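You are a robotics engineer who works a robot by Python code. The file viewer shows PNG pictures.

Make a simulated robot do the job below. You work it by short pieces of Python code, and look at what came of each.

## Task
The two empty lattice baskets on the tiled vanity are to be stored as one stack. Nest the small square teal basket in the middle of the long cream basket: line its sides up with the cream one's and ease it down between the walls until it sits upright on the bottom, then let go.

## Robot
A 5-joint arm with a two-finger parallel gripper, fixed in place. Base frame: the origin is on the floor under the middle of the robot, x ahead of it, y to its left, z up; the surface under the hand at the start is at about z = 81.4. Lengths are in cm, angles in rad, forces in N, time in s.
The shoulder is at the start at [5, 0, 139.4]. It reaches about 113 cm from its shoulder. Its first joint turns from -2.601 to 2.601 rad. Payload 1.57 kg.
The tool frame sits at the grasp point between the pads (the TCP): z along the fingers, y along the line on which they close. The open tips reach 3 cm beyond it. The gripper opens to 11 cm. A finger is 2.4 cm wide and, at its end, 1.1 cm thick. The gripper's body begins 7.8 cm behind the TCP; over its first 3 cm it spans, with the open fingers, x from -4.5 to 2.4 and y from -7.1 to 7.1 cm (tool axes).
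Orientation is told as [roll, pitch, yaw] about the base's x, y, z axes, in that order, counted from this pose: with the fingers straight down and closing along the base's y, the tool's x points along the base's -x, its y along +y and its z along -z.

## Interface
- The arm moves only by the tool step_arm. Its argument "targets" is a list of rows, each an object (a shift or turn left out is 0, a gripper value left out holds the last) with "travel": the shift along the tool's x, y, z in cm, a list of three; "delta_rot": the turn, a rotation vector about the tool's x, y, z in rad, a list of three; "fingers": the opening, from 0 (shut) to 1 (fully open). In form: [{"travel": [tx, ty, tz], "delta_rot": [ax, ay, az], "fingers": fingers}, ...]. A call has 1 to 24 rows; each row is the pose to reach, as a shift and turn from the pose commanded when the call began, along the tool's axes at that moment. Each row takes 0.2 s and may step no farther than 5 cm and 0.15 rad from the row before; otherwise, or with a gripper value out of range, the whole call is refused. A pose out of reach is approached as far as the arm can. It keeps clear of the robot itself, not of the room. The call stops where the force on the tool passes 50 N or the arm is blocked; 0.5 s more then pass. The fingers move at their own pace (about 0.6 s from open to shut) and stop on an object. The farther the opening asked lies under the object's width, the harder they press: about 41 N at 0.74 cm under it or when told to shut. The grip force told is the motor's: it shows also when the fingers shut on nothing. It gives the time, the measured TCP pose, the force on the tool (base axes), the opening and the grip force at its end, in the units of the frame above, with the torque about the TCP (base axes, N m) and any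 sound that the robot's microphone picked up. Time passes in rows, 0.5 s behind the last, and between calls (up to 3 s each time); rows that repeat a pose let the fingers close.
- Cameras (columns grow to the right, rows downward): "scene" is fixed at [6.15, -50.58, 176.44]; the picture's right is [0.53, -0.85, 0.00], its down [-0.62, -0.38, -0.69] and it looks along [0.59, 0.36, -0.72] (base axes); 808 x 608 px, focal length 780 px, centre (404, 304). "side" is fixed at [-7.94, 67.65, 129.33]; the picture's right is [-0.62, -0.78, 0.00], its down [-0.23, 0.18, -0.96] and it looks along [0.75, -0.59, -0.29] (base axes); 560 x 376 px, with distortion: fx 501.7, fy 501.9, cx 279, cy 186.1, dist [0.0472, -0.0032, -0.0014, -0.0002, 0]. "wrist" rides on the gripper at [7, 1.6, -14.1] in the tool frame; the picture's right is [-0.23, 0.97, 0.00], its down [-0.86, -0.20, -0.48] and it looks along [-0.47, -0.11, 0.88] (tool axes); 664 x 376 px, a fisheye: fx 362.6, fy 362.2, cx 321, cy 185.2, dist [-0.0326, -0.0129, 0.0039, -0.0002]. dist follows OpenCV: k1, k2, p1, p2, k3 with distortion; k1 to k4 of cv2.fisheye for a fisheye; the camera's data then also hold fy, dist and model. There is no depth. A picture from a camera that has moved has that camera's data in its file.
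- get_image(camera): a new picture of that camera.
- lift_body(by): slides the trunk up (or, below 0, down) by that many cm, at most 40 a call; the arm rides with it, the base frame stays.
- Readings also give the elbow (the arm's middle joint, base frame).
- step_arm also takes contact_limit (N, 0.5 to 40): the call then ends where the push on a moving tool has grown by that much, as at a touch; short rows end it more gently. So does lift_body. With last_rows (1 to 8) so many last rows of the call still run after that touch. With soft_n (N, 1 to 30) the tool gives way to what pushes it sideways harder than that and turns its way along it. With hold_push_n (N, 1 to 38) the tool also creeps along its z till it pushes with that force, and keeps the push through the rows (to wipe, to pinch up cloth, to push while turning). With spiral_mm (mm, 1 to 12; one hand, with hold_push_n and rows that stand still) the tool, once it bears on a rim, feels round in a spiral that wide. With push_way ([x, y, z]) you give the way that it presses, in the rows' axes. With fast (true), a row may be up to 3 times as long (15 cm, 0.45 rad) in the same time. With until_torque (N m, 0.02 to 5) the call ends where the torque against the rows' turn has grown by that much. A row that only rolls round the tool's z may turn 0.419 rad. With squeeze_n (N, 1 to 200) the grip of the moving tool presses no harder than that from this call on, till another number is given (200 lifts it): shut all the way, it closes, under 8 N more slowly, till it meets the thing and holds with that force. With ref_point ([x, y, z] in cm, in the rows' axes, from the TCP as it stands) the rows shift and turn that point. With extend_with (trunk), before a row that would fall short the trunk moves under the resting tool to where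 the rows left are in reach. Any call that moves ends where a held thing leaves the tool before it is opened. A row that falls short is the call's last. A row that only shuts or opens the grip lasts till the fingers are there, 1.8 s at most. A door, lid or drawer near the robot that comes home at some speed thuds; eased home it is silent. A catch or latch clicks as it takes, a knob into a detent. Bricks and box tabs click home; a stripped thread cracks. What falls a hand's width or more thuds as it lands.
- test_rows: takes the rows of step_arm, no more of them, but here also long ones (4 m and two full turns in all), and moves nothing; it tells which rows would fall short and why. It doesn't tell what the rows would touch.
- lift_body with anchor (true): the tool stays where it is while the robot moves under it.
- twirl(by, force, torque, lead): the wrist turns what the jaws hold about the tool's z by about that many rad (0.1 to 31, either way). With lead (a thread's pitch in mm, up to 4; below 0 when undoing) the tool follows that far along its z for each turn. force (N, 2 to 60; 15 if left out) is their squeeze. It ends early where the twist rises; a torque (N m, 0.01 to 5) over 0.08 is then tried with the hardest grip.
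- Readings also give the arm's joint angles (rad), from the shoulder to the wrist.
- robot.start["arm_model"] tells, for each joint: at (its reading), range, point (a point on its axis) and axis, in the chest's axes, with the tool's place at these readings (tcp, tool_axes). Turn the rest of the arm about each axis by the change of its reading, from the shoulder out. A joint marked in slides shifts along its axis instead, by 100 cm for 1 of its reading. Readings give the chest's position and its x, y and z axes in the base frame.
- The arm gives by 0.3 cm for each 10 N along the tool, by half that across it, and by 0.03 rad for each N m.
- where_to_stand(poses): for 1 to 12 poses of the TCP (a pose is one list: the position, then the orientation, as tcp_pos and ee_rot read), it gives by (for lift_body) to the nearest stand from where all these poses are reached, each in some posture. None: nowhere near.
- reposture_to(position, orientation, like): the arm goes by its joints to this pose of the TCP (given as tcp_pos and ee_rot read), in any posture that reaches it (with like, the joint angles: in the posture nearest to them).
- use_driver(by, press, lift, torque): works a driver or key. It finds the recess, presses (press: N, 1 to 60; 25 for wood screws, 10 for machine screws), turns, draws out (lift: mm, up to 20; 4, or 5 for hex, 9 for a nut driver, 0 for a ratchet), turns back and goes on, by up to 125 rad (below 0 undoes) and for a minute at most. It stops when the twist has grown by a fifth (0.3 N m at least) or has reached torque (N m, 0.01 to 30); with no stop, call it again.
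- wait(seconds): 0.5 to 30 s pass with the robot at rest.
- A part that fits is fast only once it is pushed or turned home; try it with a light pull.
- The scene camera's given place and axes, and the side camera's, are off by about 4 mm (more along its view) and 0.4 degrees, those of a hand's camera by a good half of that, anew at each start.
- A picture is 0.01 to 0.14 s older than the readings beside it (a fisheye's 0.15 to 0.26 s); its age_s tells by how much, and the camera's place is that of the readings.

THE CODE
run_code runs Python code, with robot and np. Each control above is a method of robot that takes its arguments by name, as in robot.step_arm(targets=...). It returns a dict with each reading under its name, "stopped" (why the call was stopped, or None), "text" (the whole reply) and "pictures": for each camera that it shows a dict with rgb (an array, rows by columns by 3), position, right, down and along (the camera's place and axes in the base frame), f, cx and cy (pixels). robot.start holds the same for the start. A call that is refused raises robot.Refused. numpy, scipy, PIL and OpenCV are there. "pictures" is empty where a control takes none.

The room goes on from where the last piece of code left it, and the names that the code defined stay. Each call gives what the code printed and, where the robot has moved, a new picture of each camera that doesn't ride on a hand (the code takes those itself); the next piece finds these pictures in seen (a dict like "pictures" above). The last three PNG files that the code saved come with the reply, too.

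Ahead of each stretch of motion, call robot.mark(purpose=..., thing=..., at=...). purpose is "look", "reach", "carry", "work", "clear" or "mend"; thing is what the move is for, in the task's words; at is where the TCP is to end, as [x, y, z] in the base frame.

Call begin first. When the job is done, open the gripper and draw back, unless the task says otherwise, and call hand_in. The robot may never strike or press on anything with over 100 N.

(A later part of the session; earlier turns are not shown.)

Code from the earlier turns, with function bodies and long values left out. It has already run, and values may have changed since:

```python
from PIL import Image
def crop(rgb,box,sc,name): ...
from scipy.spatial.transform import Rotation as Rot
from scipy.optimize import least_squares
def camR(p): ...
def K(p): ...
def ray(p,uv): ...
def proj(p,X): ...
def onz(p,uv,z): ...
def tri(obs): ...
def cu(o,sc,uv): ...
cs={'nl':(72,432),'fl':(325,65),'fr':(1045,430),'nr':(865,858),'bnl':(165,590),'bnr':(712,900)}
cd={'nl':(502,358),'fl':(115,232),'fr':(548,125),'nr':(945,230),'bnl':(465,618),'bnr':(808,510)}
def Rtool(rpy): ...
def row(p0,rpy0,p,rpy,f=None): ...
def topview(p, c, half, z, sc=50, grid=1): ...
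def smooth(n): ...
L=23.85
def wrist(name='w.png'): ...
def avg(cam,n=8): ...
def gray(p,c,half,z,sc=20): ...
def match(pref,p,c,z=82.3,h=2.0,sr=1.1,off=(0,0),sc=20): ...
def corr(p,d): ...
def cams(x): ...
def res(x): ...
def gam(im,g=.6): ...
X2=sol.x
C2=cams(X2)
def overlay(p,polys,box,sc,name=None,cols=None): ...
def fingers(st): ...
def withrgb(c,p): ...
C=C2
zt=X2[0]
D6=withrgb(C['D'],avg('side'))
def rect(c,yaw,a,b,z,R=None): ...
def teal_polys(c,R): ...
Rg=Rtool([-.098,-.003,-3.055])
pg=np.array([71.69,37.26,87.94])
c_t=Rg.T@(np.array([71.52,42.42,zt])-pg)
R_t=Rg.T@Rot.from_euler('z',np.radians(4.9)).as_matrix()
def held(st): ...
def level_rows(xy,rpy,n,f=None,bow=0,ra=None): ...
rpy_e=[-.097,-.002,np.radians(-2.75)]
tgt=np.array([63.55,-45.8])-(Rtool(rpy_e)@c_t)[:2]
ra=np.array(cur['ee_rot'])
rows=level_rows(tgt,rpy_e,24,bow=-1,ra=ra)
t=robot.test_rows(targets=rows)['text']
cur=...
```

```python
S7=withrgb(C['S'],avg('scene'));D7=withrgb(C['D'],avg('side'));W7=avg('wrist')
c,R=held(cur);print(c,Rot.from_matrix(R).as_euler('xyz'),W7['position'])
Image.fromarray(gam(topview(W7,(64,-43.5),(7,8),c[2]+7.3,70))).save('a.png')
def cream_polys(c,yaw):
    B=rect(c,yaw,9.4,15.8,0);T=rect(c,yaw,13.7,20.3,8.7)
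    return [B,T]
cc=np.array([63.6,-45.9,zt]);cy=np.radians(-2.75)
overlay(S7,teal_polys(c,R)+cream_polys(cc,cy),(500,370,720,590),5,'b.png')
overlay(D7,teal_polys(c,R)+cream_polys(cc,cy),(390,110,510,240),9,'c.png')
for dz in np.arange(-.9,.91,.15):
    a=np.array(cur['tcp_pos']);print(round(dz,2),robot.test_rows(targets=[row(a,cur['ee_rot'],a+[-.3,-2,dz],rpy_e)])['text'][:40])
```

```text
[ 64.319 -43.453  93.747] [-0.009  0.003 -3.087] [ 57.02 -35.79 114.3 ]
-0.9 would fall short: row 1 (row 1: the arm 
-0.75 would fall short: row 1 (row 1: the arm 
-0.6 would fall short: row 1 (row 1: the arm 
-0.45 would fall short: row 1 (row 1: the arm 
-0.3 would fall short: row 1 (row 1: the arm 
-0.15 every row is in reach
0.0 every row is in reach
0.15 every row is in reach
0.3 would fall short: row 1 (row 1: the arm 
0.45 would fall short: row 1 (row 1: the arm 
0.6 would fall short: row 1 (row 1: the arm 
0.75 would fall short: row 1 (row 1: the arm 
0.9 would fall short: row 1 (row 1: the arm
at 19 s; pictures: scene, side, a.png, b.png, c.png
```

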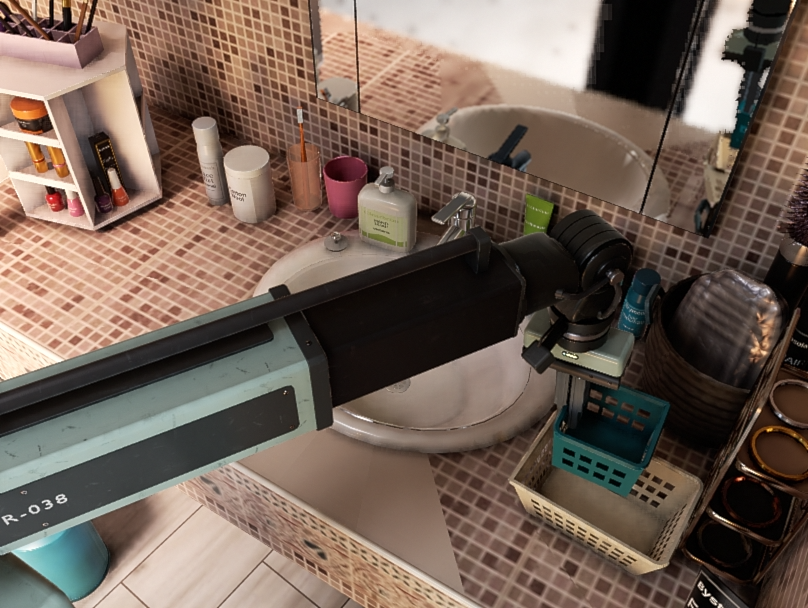

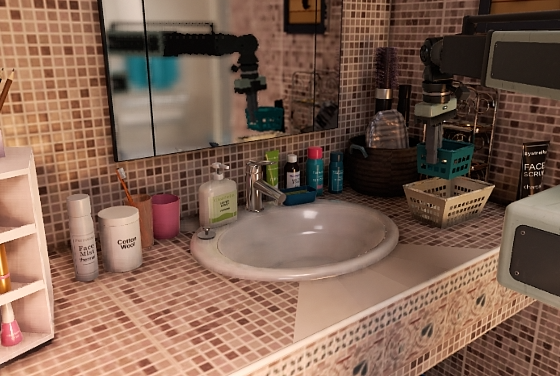

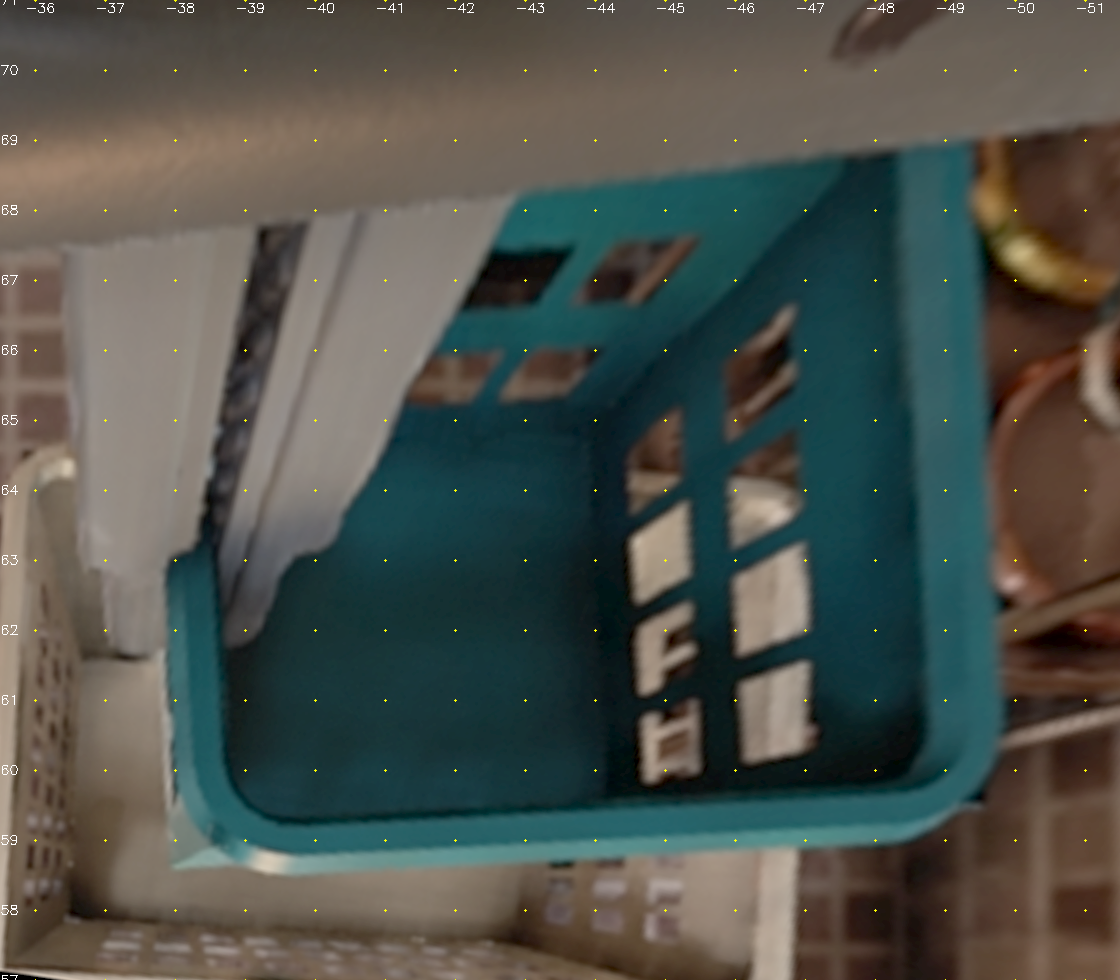

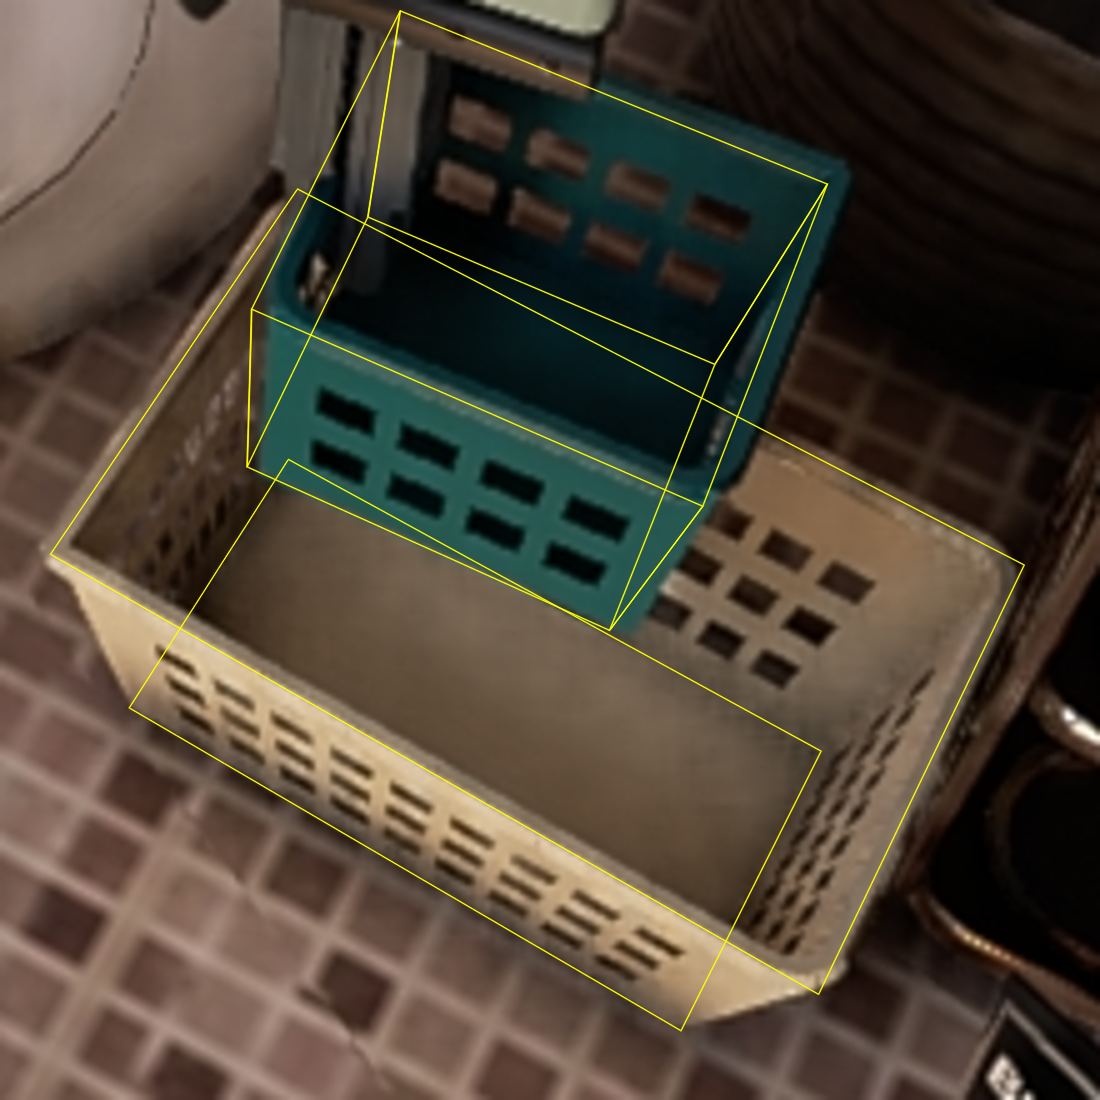

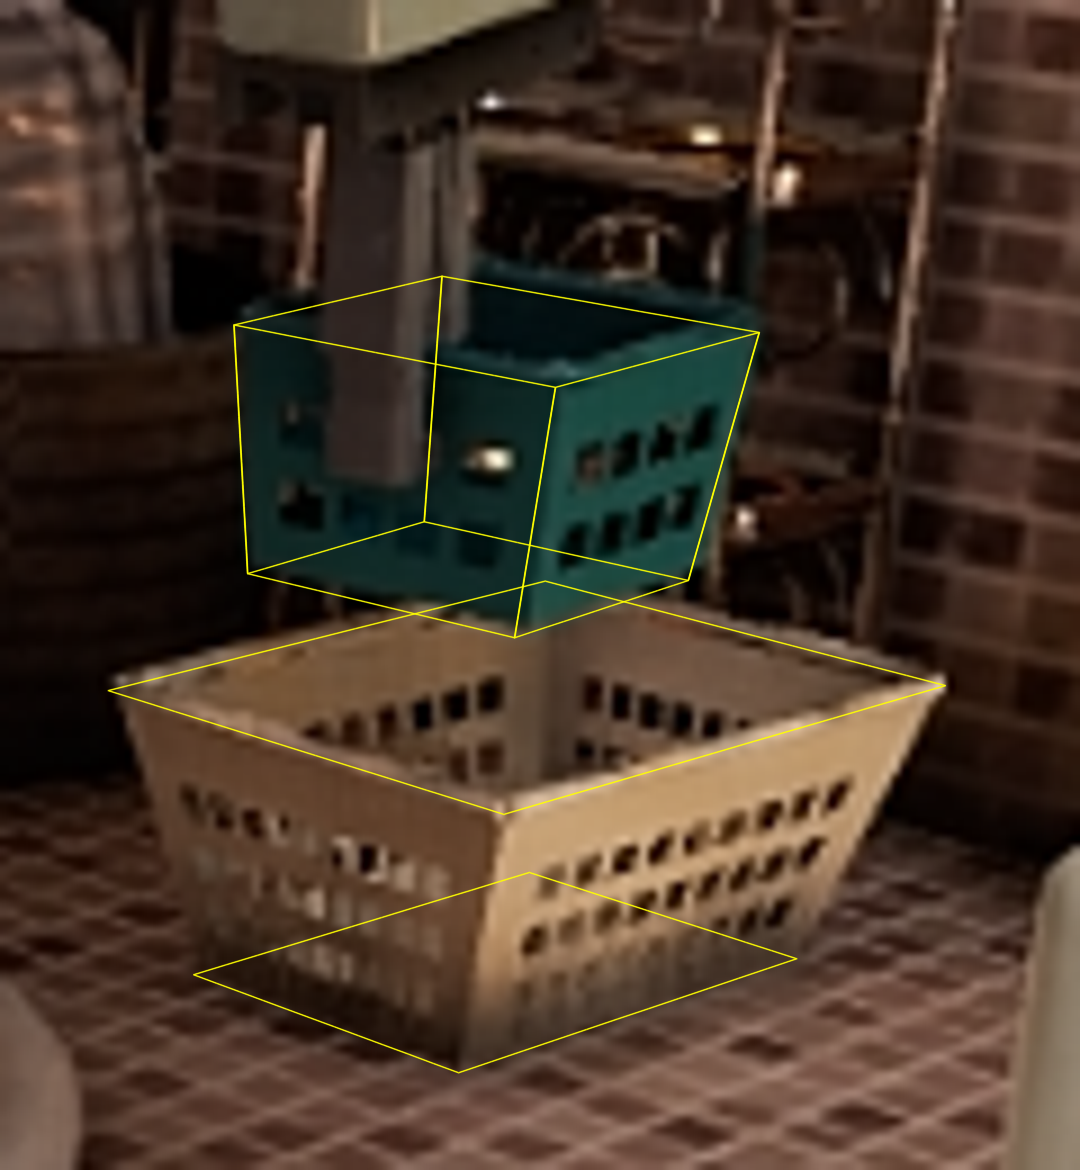

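```python
def fitbox(obs,c0,yaw0,free=None):
    def f(x):
        R=Rot.from_euler('z',x[3]).as_matrix()
        return np.concatenate([(proj(p,R@np.array(l)+x[:3])[0]-uv) for p,l,uv in obs])
    o=least_squares(f,np.r_[c0,yaw0]);return o.x,o.fun
so=lambda uv:cu((500,370),5,uv);do=lambda uv:cu((390,110),9,uv)
obs=[(S7,(-4.25,4.6,0),so((262,470))),(S7,(-4.25,-4.6,0),so((628,637))),(D7,(-4.25,4.6,0),do((520,630))),(D7,(4.25,4.6,0),do((255,567))),(D7,(-4.25,-4.6,0),do((697,573)))]
xt,r=fitbox(obs,c,.05);print(xt,r)
Image.fromarray(np.hstack([gam(topview(S7,(64,-43.8),(7,7),xt[2]+dz,50)) for dz in (0,7.3)])).save('a.png')
Image.fromarray(gam(topview(W7,(63.3,-45.3),(7,11),zt+.6,55))).save('b.png')
Image.fromarray(gam(topview(W7,(63.3,-45.3),(8,11.5),zt+9.1,55))).save('c.png')
print('teal bottom corner by wrist',onz(W7,(303.8,48.3),93.9))
```

```text
[ 64.338 -43.915  93.854   0.043] [ 0.324  0.033 -0.297 -0.206  0.101  0.149  0.129  0.096  0.108 -0.057]
teal bottom corner by wrist [ 59.487 -39.069  93.9  ]
at 19 s; pictures: a.png, b.png, c.png
```

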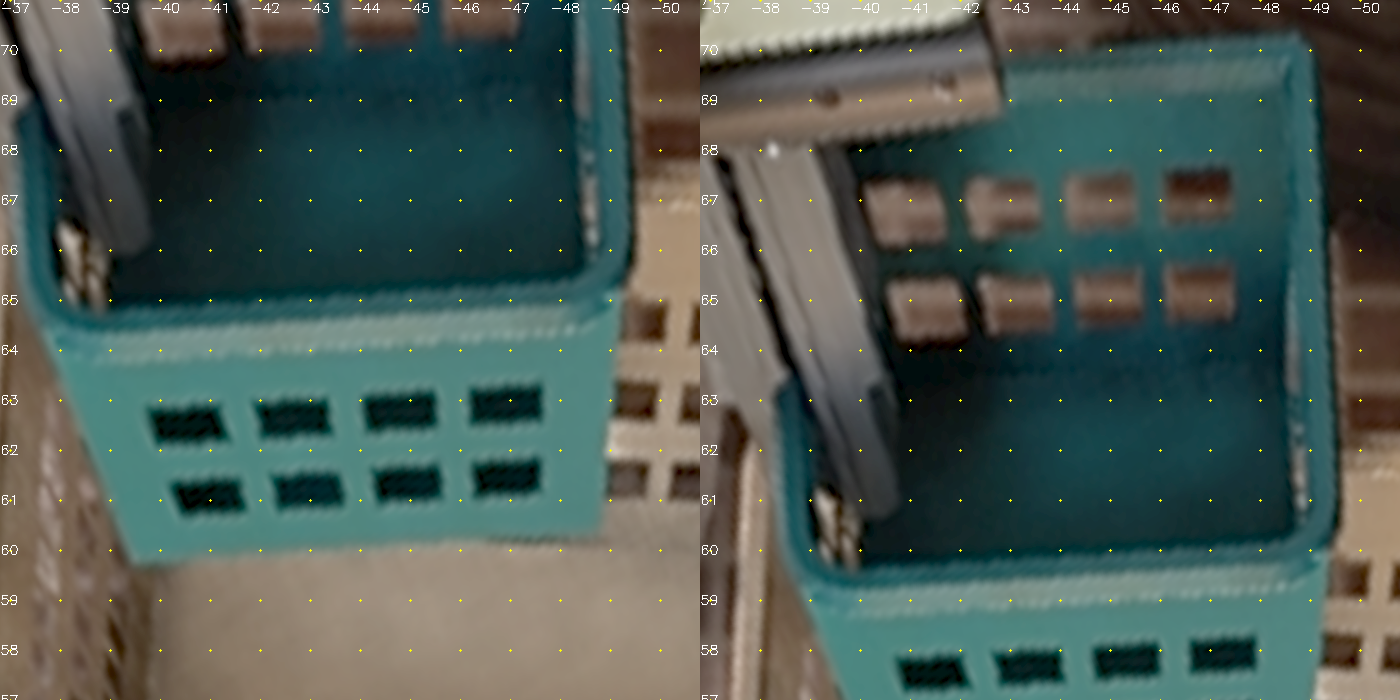

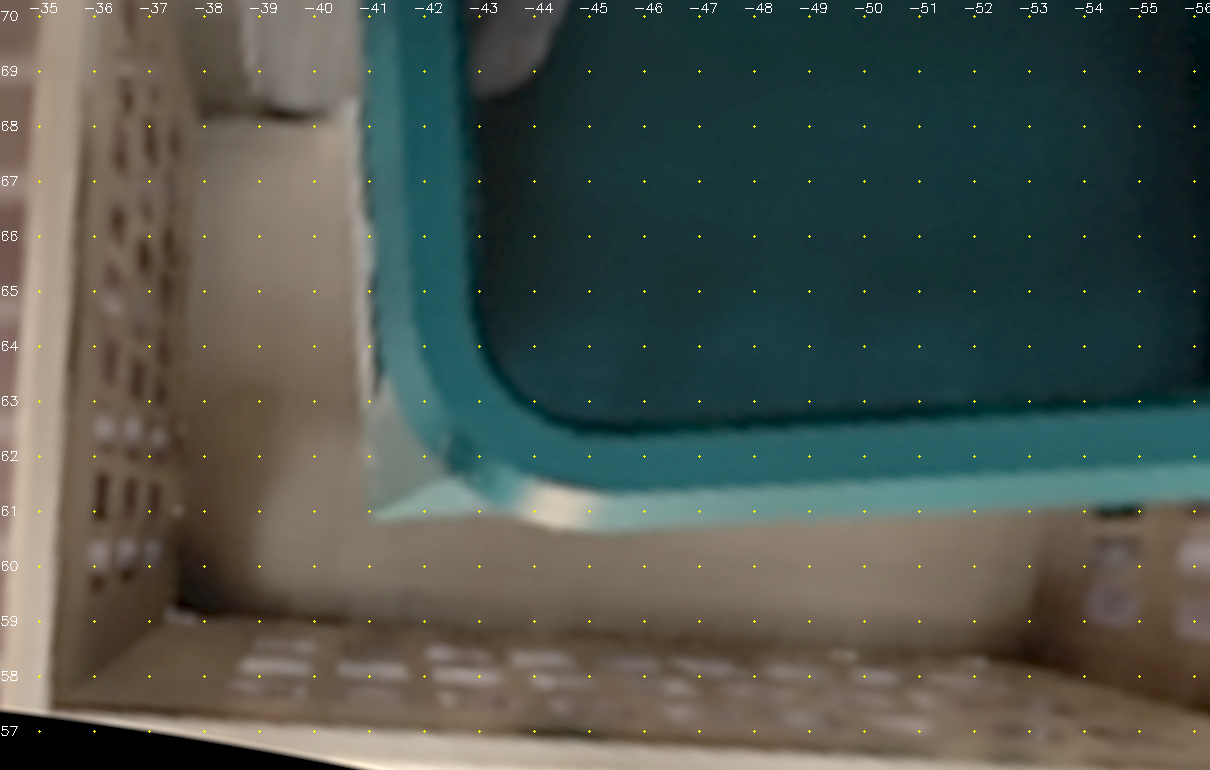

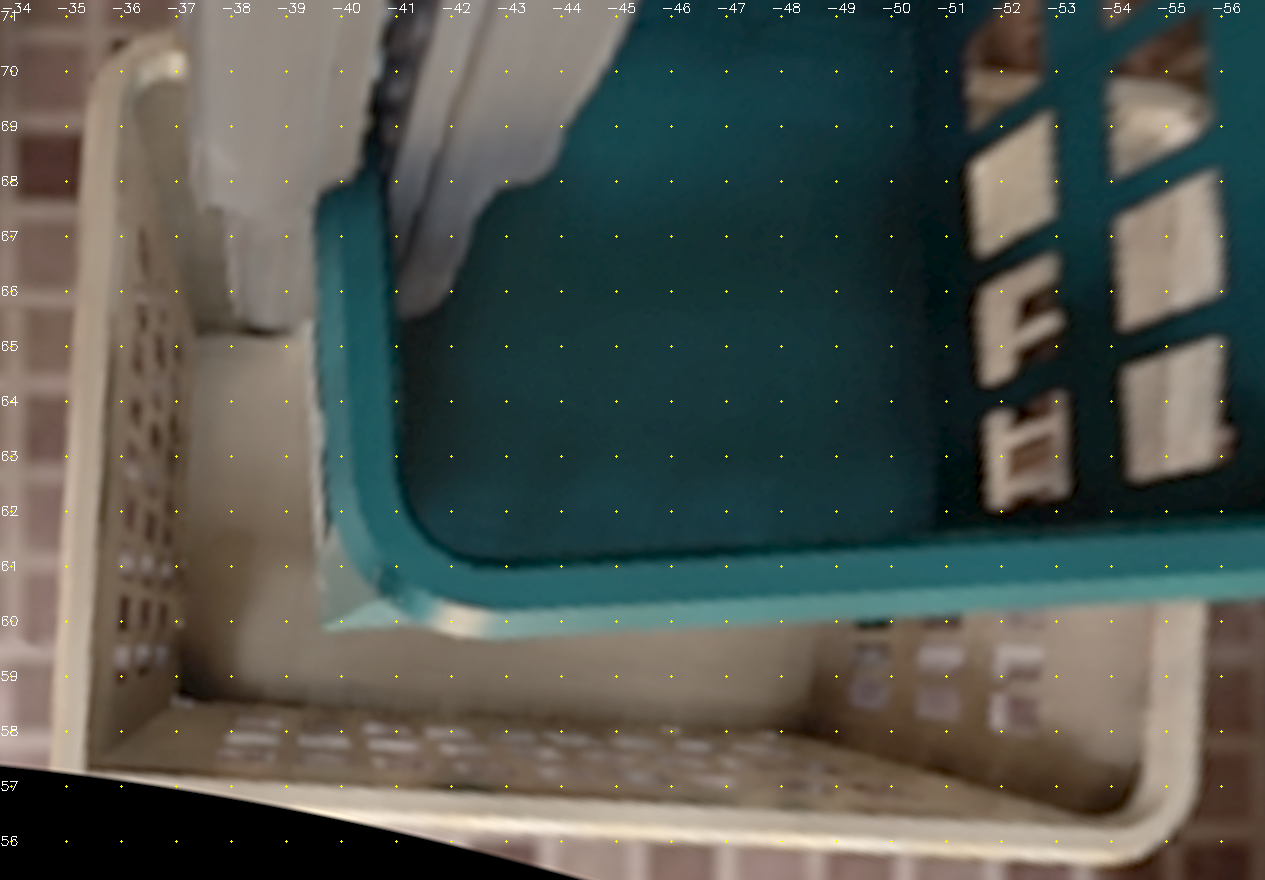

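```python
rpy_e=[-.097,-.003,-.050]
tgt=c[:2]+[-.74,-2.02]-(Rtool(rpy_e)@c_t)[:2];print(tgt)
rows=level_rows(tgt,rpy_e,3)
t=robot.test_rows(targets=rows)['text'];print(t)
robot.mark(purpose='carry',thing='small square teal basket',at=[float(tgt[0]),float(tgt[1]),88.2])
cur=robot.step_arm(targets=rows);print(cur['text'])
if cur['stopped'] is None and np.linalg.norm(np.array(cur['tcp_pos'][:2])-tgt)<.45 and abs(cur['ee_rot'][2]+.05)<.02:
    cur=robot.lift_body(by=91.0-cur['tcp_pos'][2],contact_limit=4);print(cur['text'])
W8=wrist();st8=cur
S8=withrgb(C['S'],avg('scene'));D8=withrgb(C['D'],avg('side'))
c,R=held(cur);print(c,Rot.from_matrix(R).as_euler('xyz'))
print('teal bottom corner by wrist',onz(W8,(303.8,48.3),c[2]+.15))
Image.fromarray(gam(topview(W8,(63.3,-45.3),(7,11),zt+.6,55))).save('a.png')
overlay(S8,teal_polys([63.55,-45.95,c[2]+.1],Rot.from_euler('z',cy).as_matrix()),(500,370,720,590),5,'b.png');
```

```text
[ 64.113 -40.344]
every row is in reach
time: 20.4
tcp_pos: [64.05, -40.32, 100.42]
ee_rot: [-0.102, 0.003, -0.052]
force: [0.8, -0.2, -1.5]
torque: [0.04, -0.01, -0.02]
gripper_width: 0.23
gripper_force: 24.7
joint angles: [0.569, 0.0, 0.0, 0.183, -0.091, -1.524, -0.517]
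elbow: [55.86, -32.47, 124.27]
joints allow a turn about the tool's z of: [3.491, -2.443]
trunk travel left (down, up): [-73.6, 23.4]
chest position: [0.06, -0.1, 124.08]
chest axes: [[1.0, 0.0, 0.0], [0.0, 1.0, 0.0], [0.0, 0.0, 1.0]]
time: 26.8
tcp_pos: [64.06, -40.37, 91.11]
ee_rot: [-0.102, 0.002, -0.05]
force: [0.1, 0.5, -1.2]
torque: [0.05, 0.02, -0.03]
gripper_width: 0.23
gripper_force: 25.2
joint angles: [0.569, 0.0, 0.0, 0.183, -0.091, -1.524, -0.517]
elbow: [55.66, -32.61, 114.65]
trunk travel left (down, up): [-64.2, 32.8]
chest position: [-0.04, -0.01, 114.82]
chest axes: [[1.0, 0.0, -0.0001], [0.0, 1.0, 0.0], [0.0001, 0.0, 1.0]]
[ 63.492 -45.53   84.596] [ 0.004 -0.005  3.091]
teal bottom corner by wrist [ 59.149 -40.58   84.746]
at 27 s; pictures: scene, side, w.png, a.png, b.png
```

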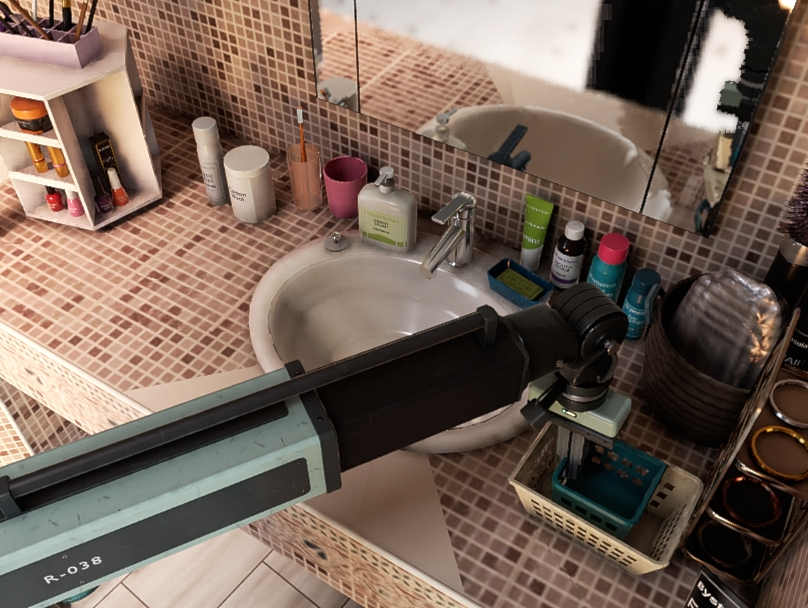

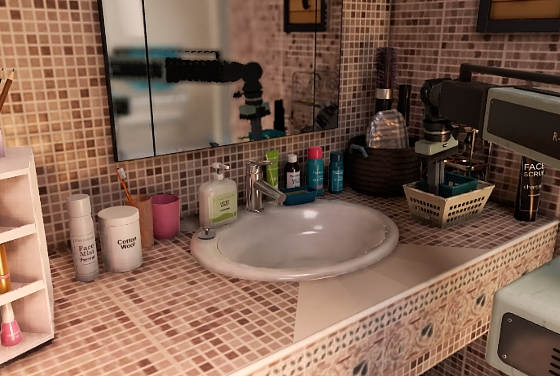

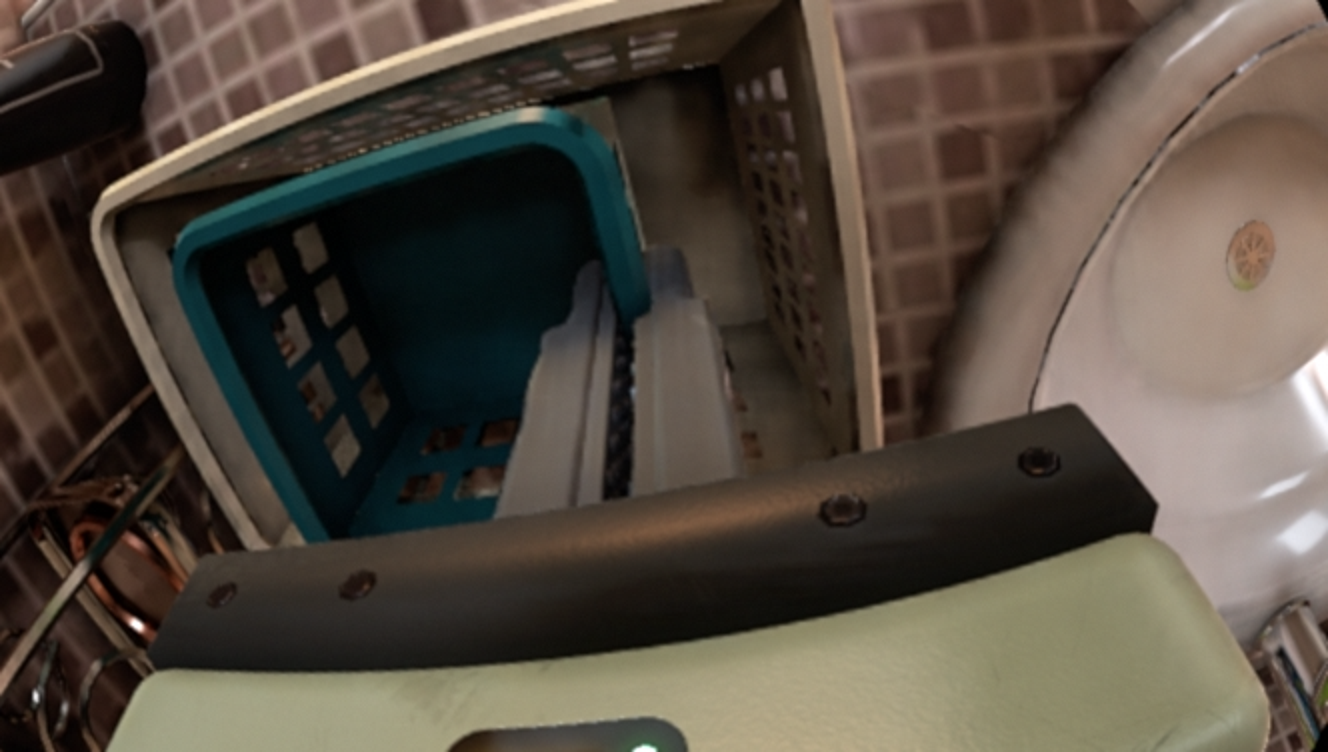

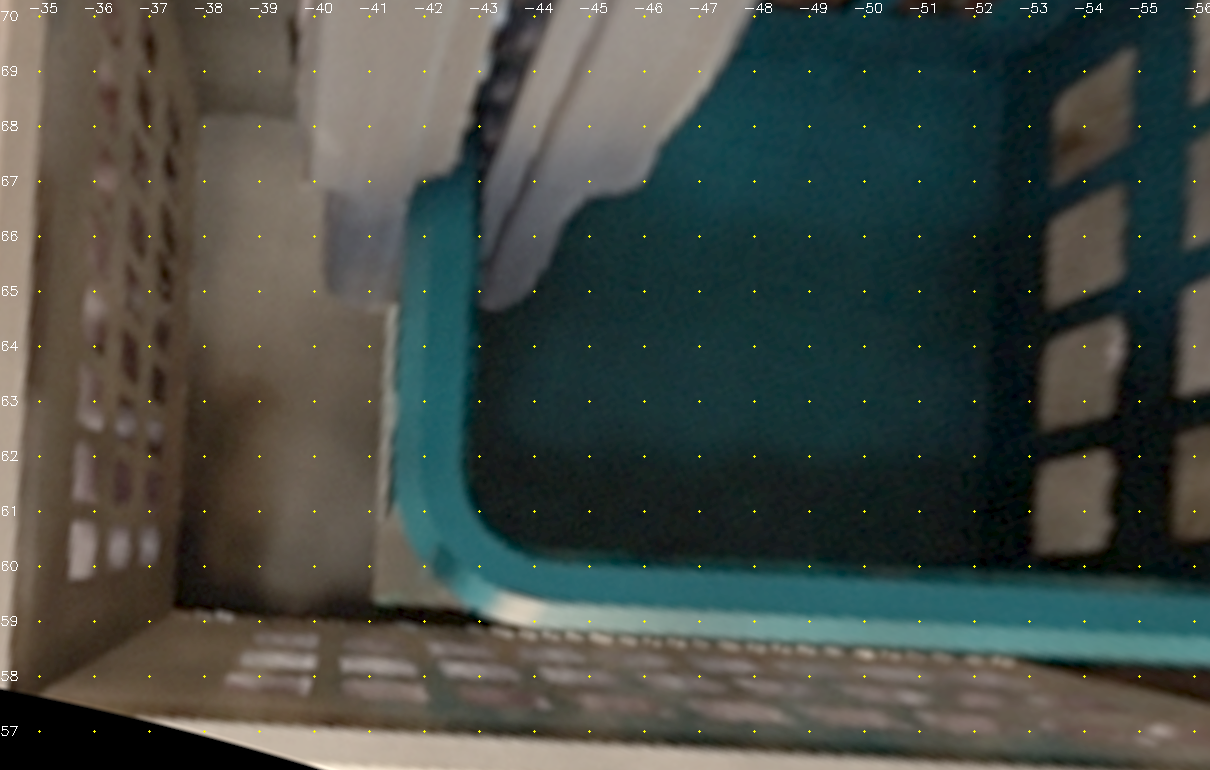

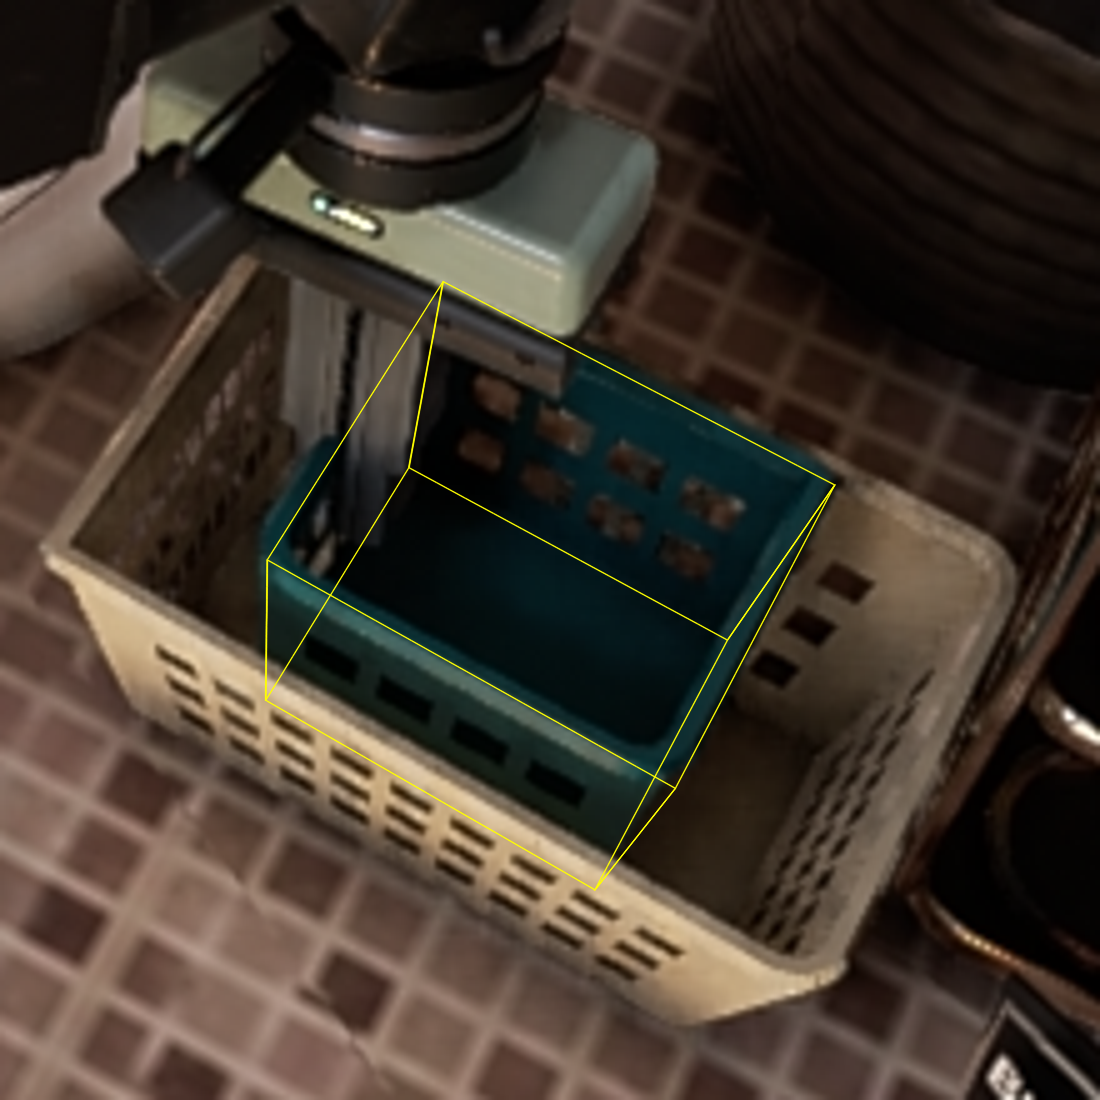

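```python
robot.mark(purpose='carry',thing='small square teal basket',at=[64.06,-40.35,88.1])
cur=robot.lift_body(by=-3.15,contact_limit=4);print(cur['text'])
W9=wrist();st9=cur
S9=withrgb(C['S'],avg('scene'))
c,R=held(cur);print(c,Rot.from_matrix(R).as_euler('xyz'))
overlay(S9,teal_polys([63.55,-45.95,zt+.25],Rot.from_euler('z',cy).as_matrix())[1:2]+cream_polys(cc,cy)[1:],(500,370,720,590),5,'b.png');
```

```text
time: 29.1
tcp_pos: [64.04, -40.43, 88.58]
ee_rot: [-0.102, 0.002, -0.05]
force: [-0.8, -0.8, -1.0]
torque: [0.05, -0.02, -0.01]
gripper_width: 0.23
gripper_force: 25.4
joint angles: [0.571, 0.0, 0.0, 0.183, -0.089, -1.524, -0.518]
elbow: [55.62, -32.68, 112.27]
trunk travel left (down, up): [-61.7, 35.3]
chest position: [0.07, -0.05, 112.21]
chest axes: [[1.0, 0.0, 0.0], [0.0, 1.0, 0.0], [0.0, 0.0, 1.0]]
stopped: the force on the tool changed by as much as was asked; the commanded pose is now the measured one
[ 63.472 -45.59   82.066] [ 0.004 -0.005  3.091]
at 29 s; pictures: scene, side, w.png, b.png
```

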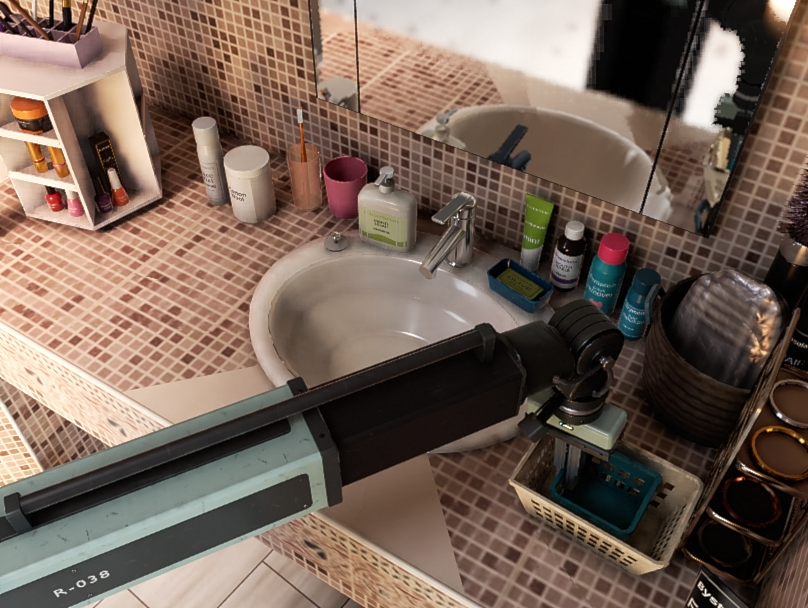

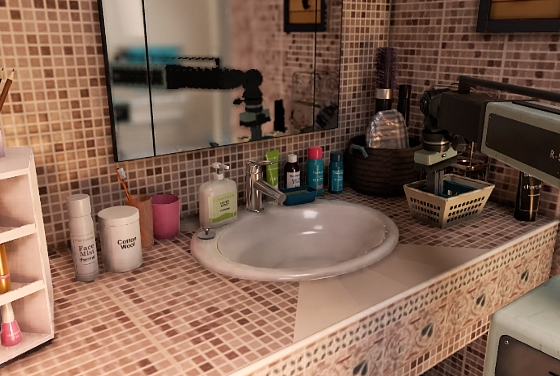

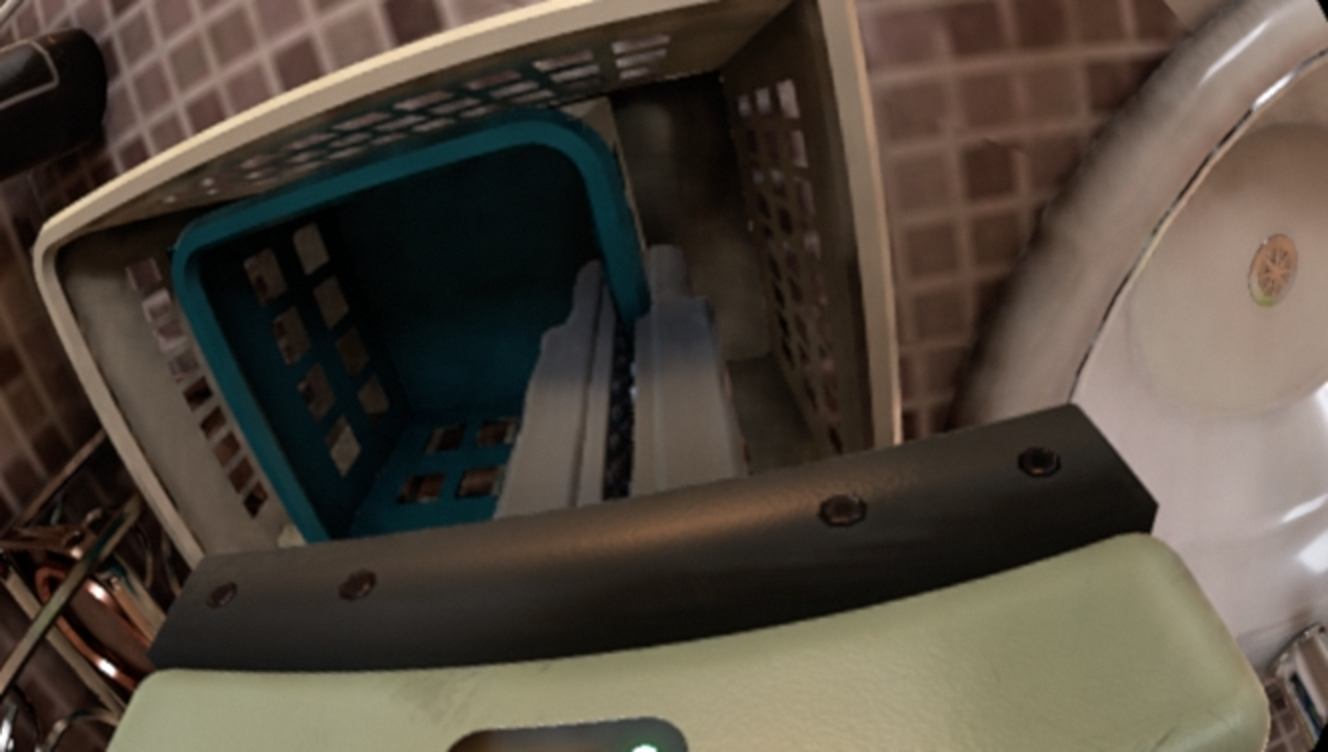

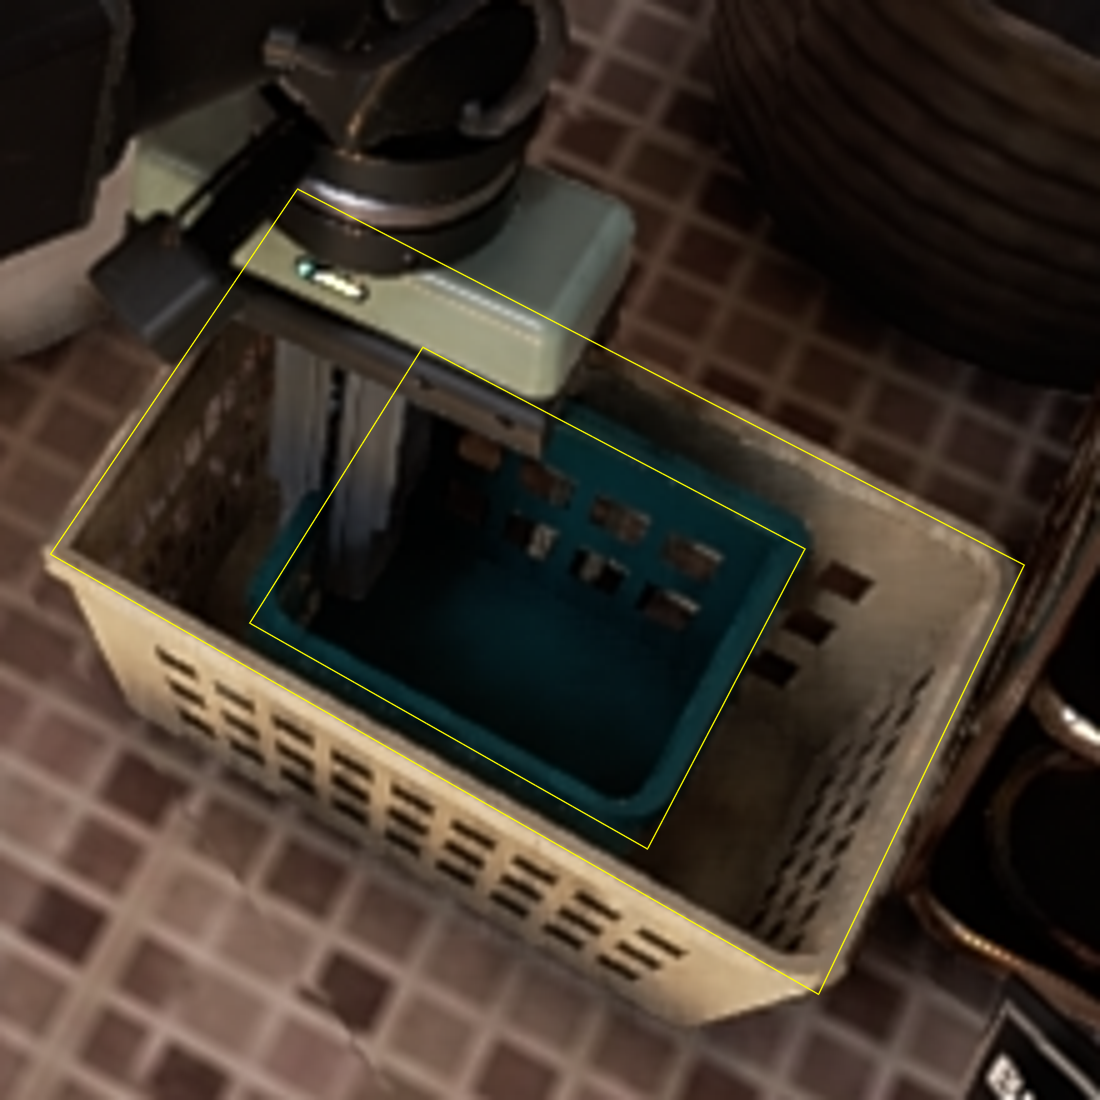

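```python
r=robot.wait(seconds=.5);print(r['text'])
Image.fromarray(gam(topview(avg('wrist'),(63.3,-45.3),(7,11),zt+.6,55),.5)).save('a.png')
```

```text
time: 29.6
tcp_pos: [64.05, -40.43, 88.58]
ee_rot: [-0.102, 0.002, -0.05]
force: [0.2, -0.3, -0.9]
mean force: [0.15, 0.24, -0.65]
torque: [0.03, -0.04, 0.01]
gripper_width: 0.23
gripper_force: 24.9
joint angles: [0.571, 0.0, 0.0, 0.183, -0.091, -1.524, -0.518]
elbow: [55.62, -32.68, 112.27]
trunk travel left (down, up): [-61.7, 35.3]
chest position: [0.08, -0.05, 112.21]
chest axes: [[1.0, 0.0, -0.0001], [0.0, 1.0, 0.0], [0.0001, 0.0, 1.0]]
at 30 s; pictures: scene, side, a.png
```

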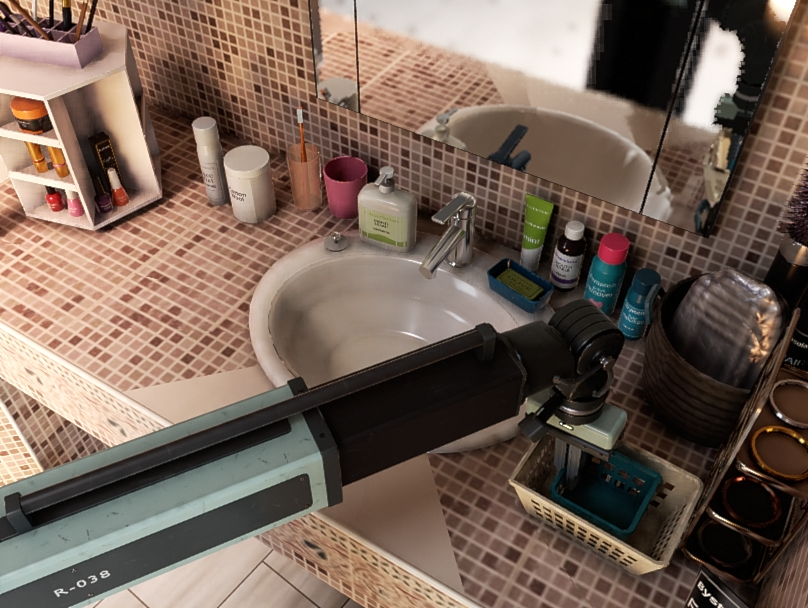

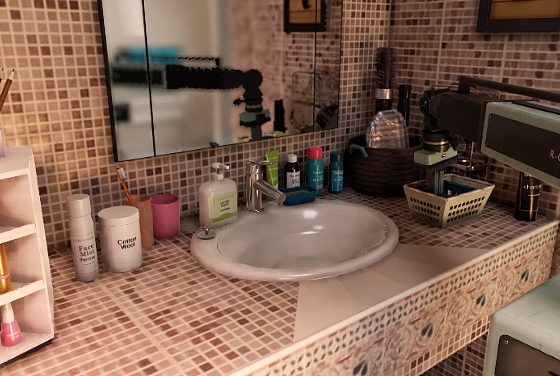

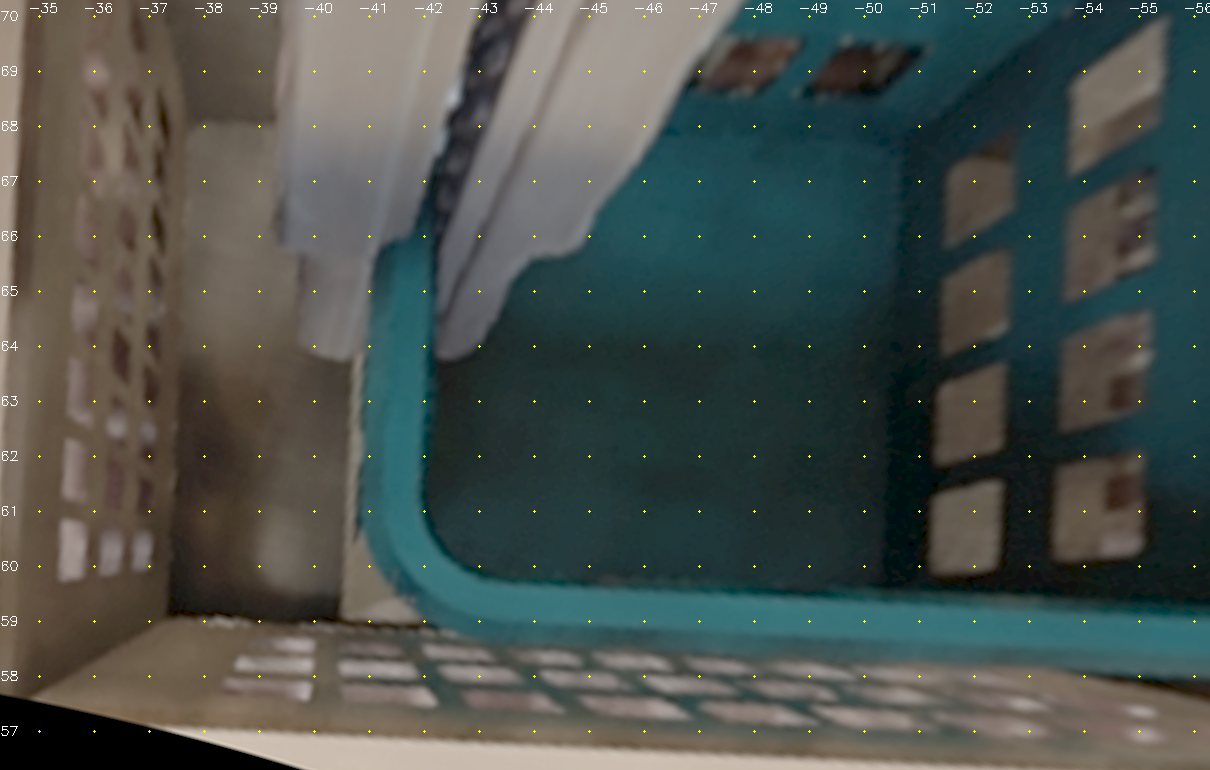

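```python
robot.mark(purpose='carry',thing='small square teal basket',at=[64.05,-40.4,88.3])
cur=robot.lift_body(by=-.25);print(cur['text'])
W10=wrist()
```

```text
time: 30.1
tcp_pos: [63.97, -40.42, 88.44]
ee_rot: [-0.104, 0.003, -0.05]
force: [1.3, 0.9, 12.0]
torque: [-0.03, -0.04, -0.01]
gripper_width: 0.23
gripper_force: 25.7
joint angles: [0.569, 0.0, 0.0, 0.183, -0.093, -1.52, -0.517]
elbow: [55.67, -32.33, 112.14]
trunk travel left (down, up): [-61.5, 35.5]
chest position: [-0.1, 0.08, 112.08]
chest axes: [[1.0, 0.0, 0.0006], [0.0, 1.0, -0.0005], [-0.0006, 0.0005, 1.0]]
at 30 s; pictures: scene, side, w.png
```

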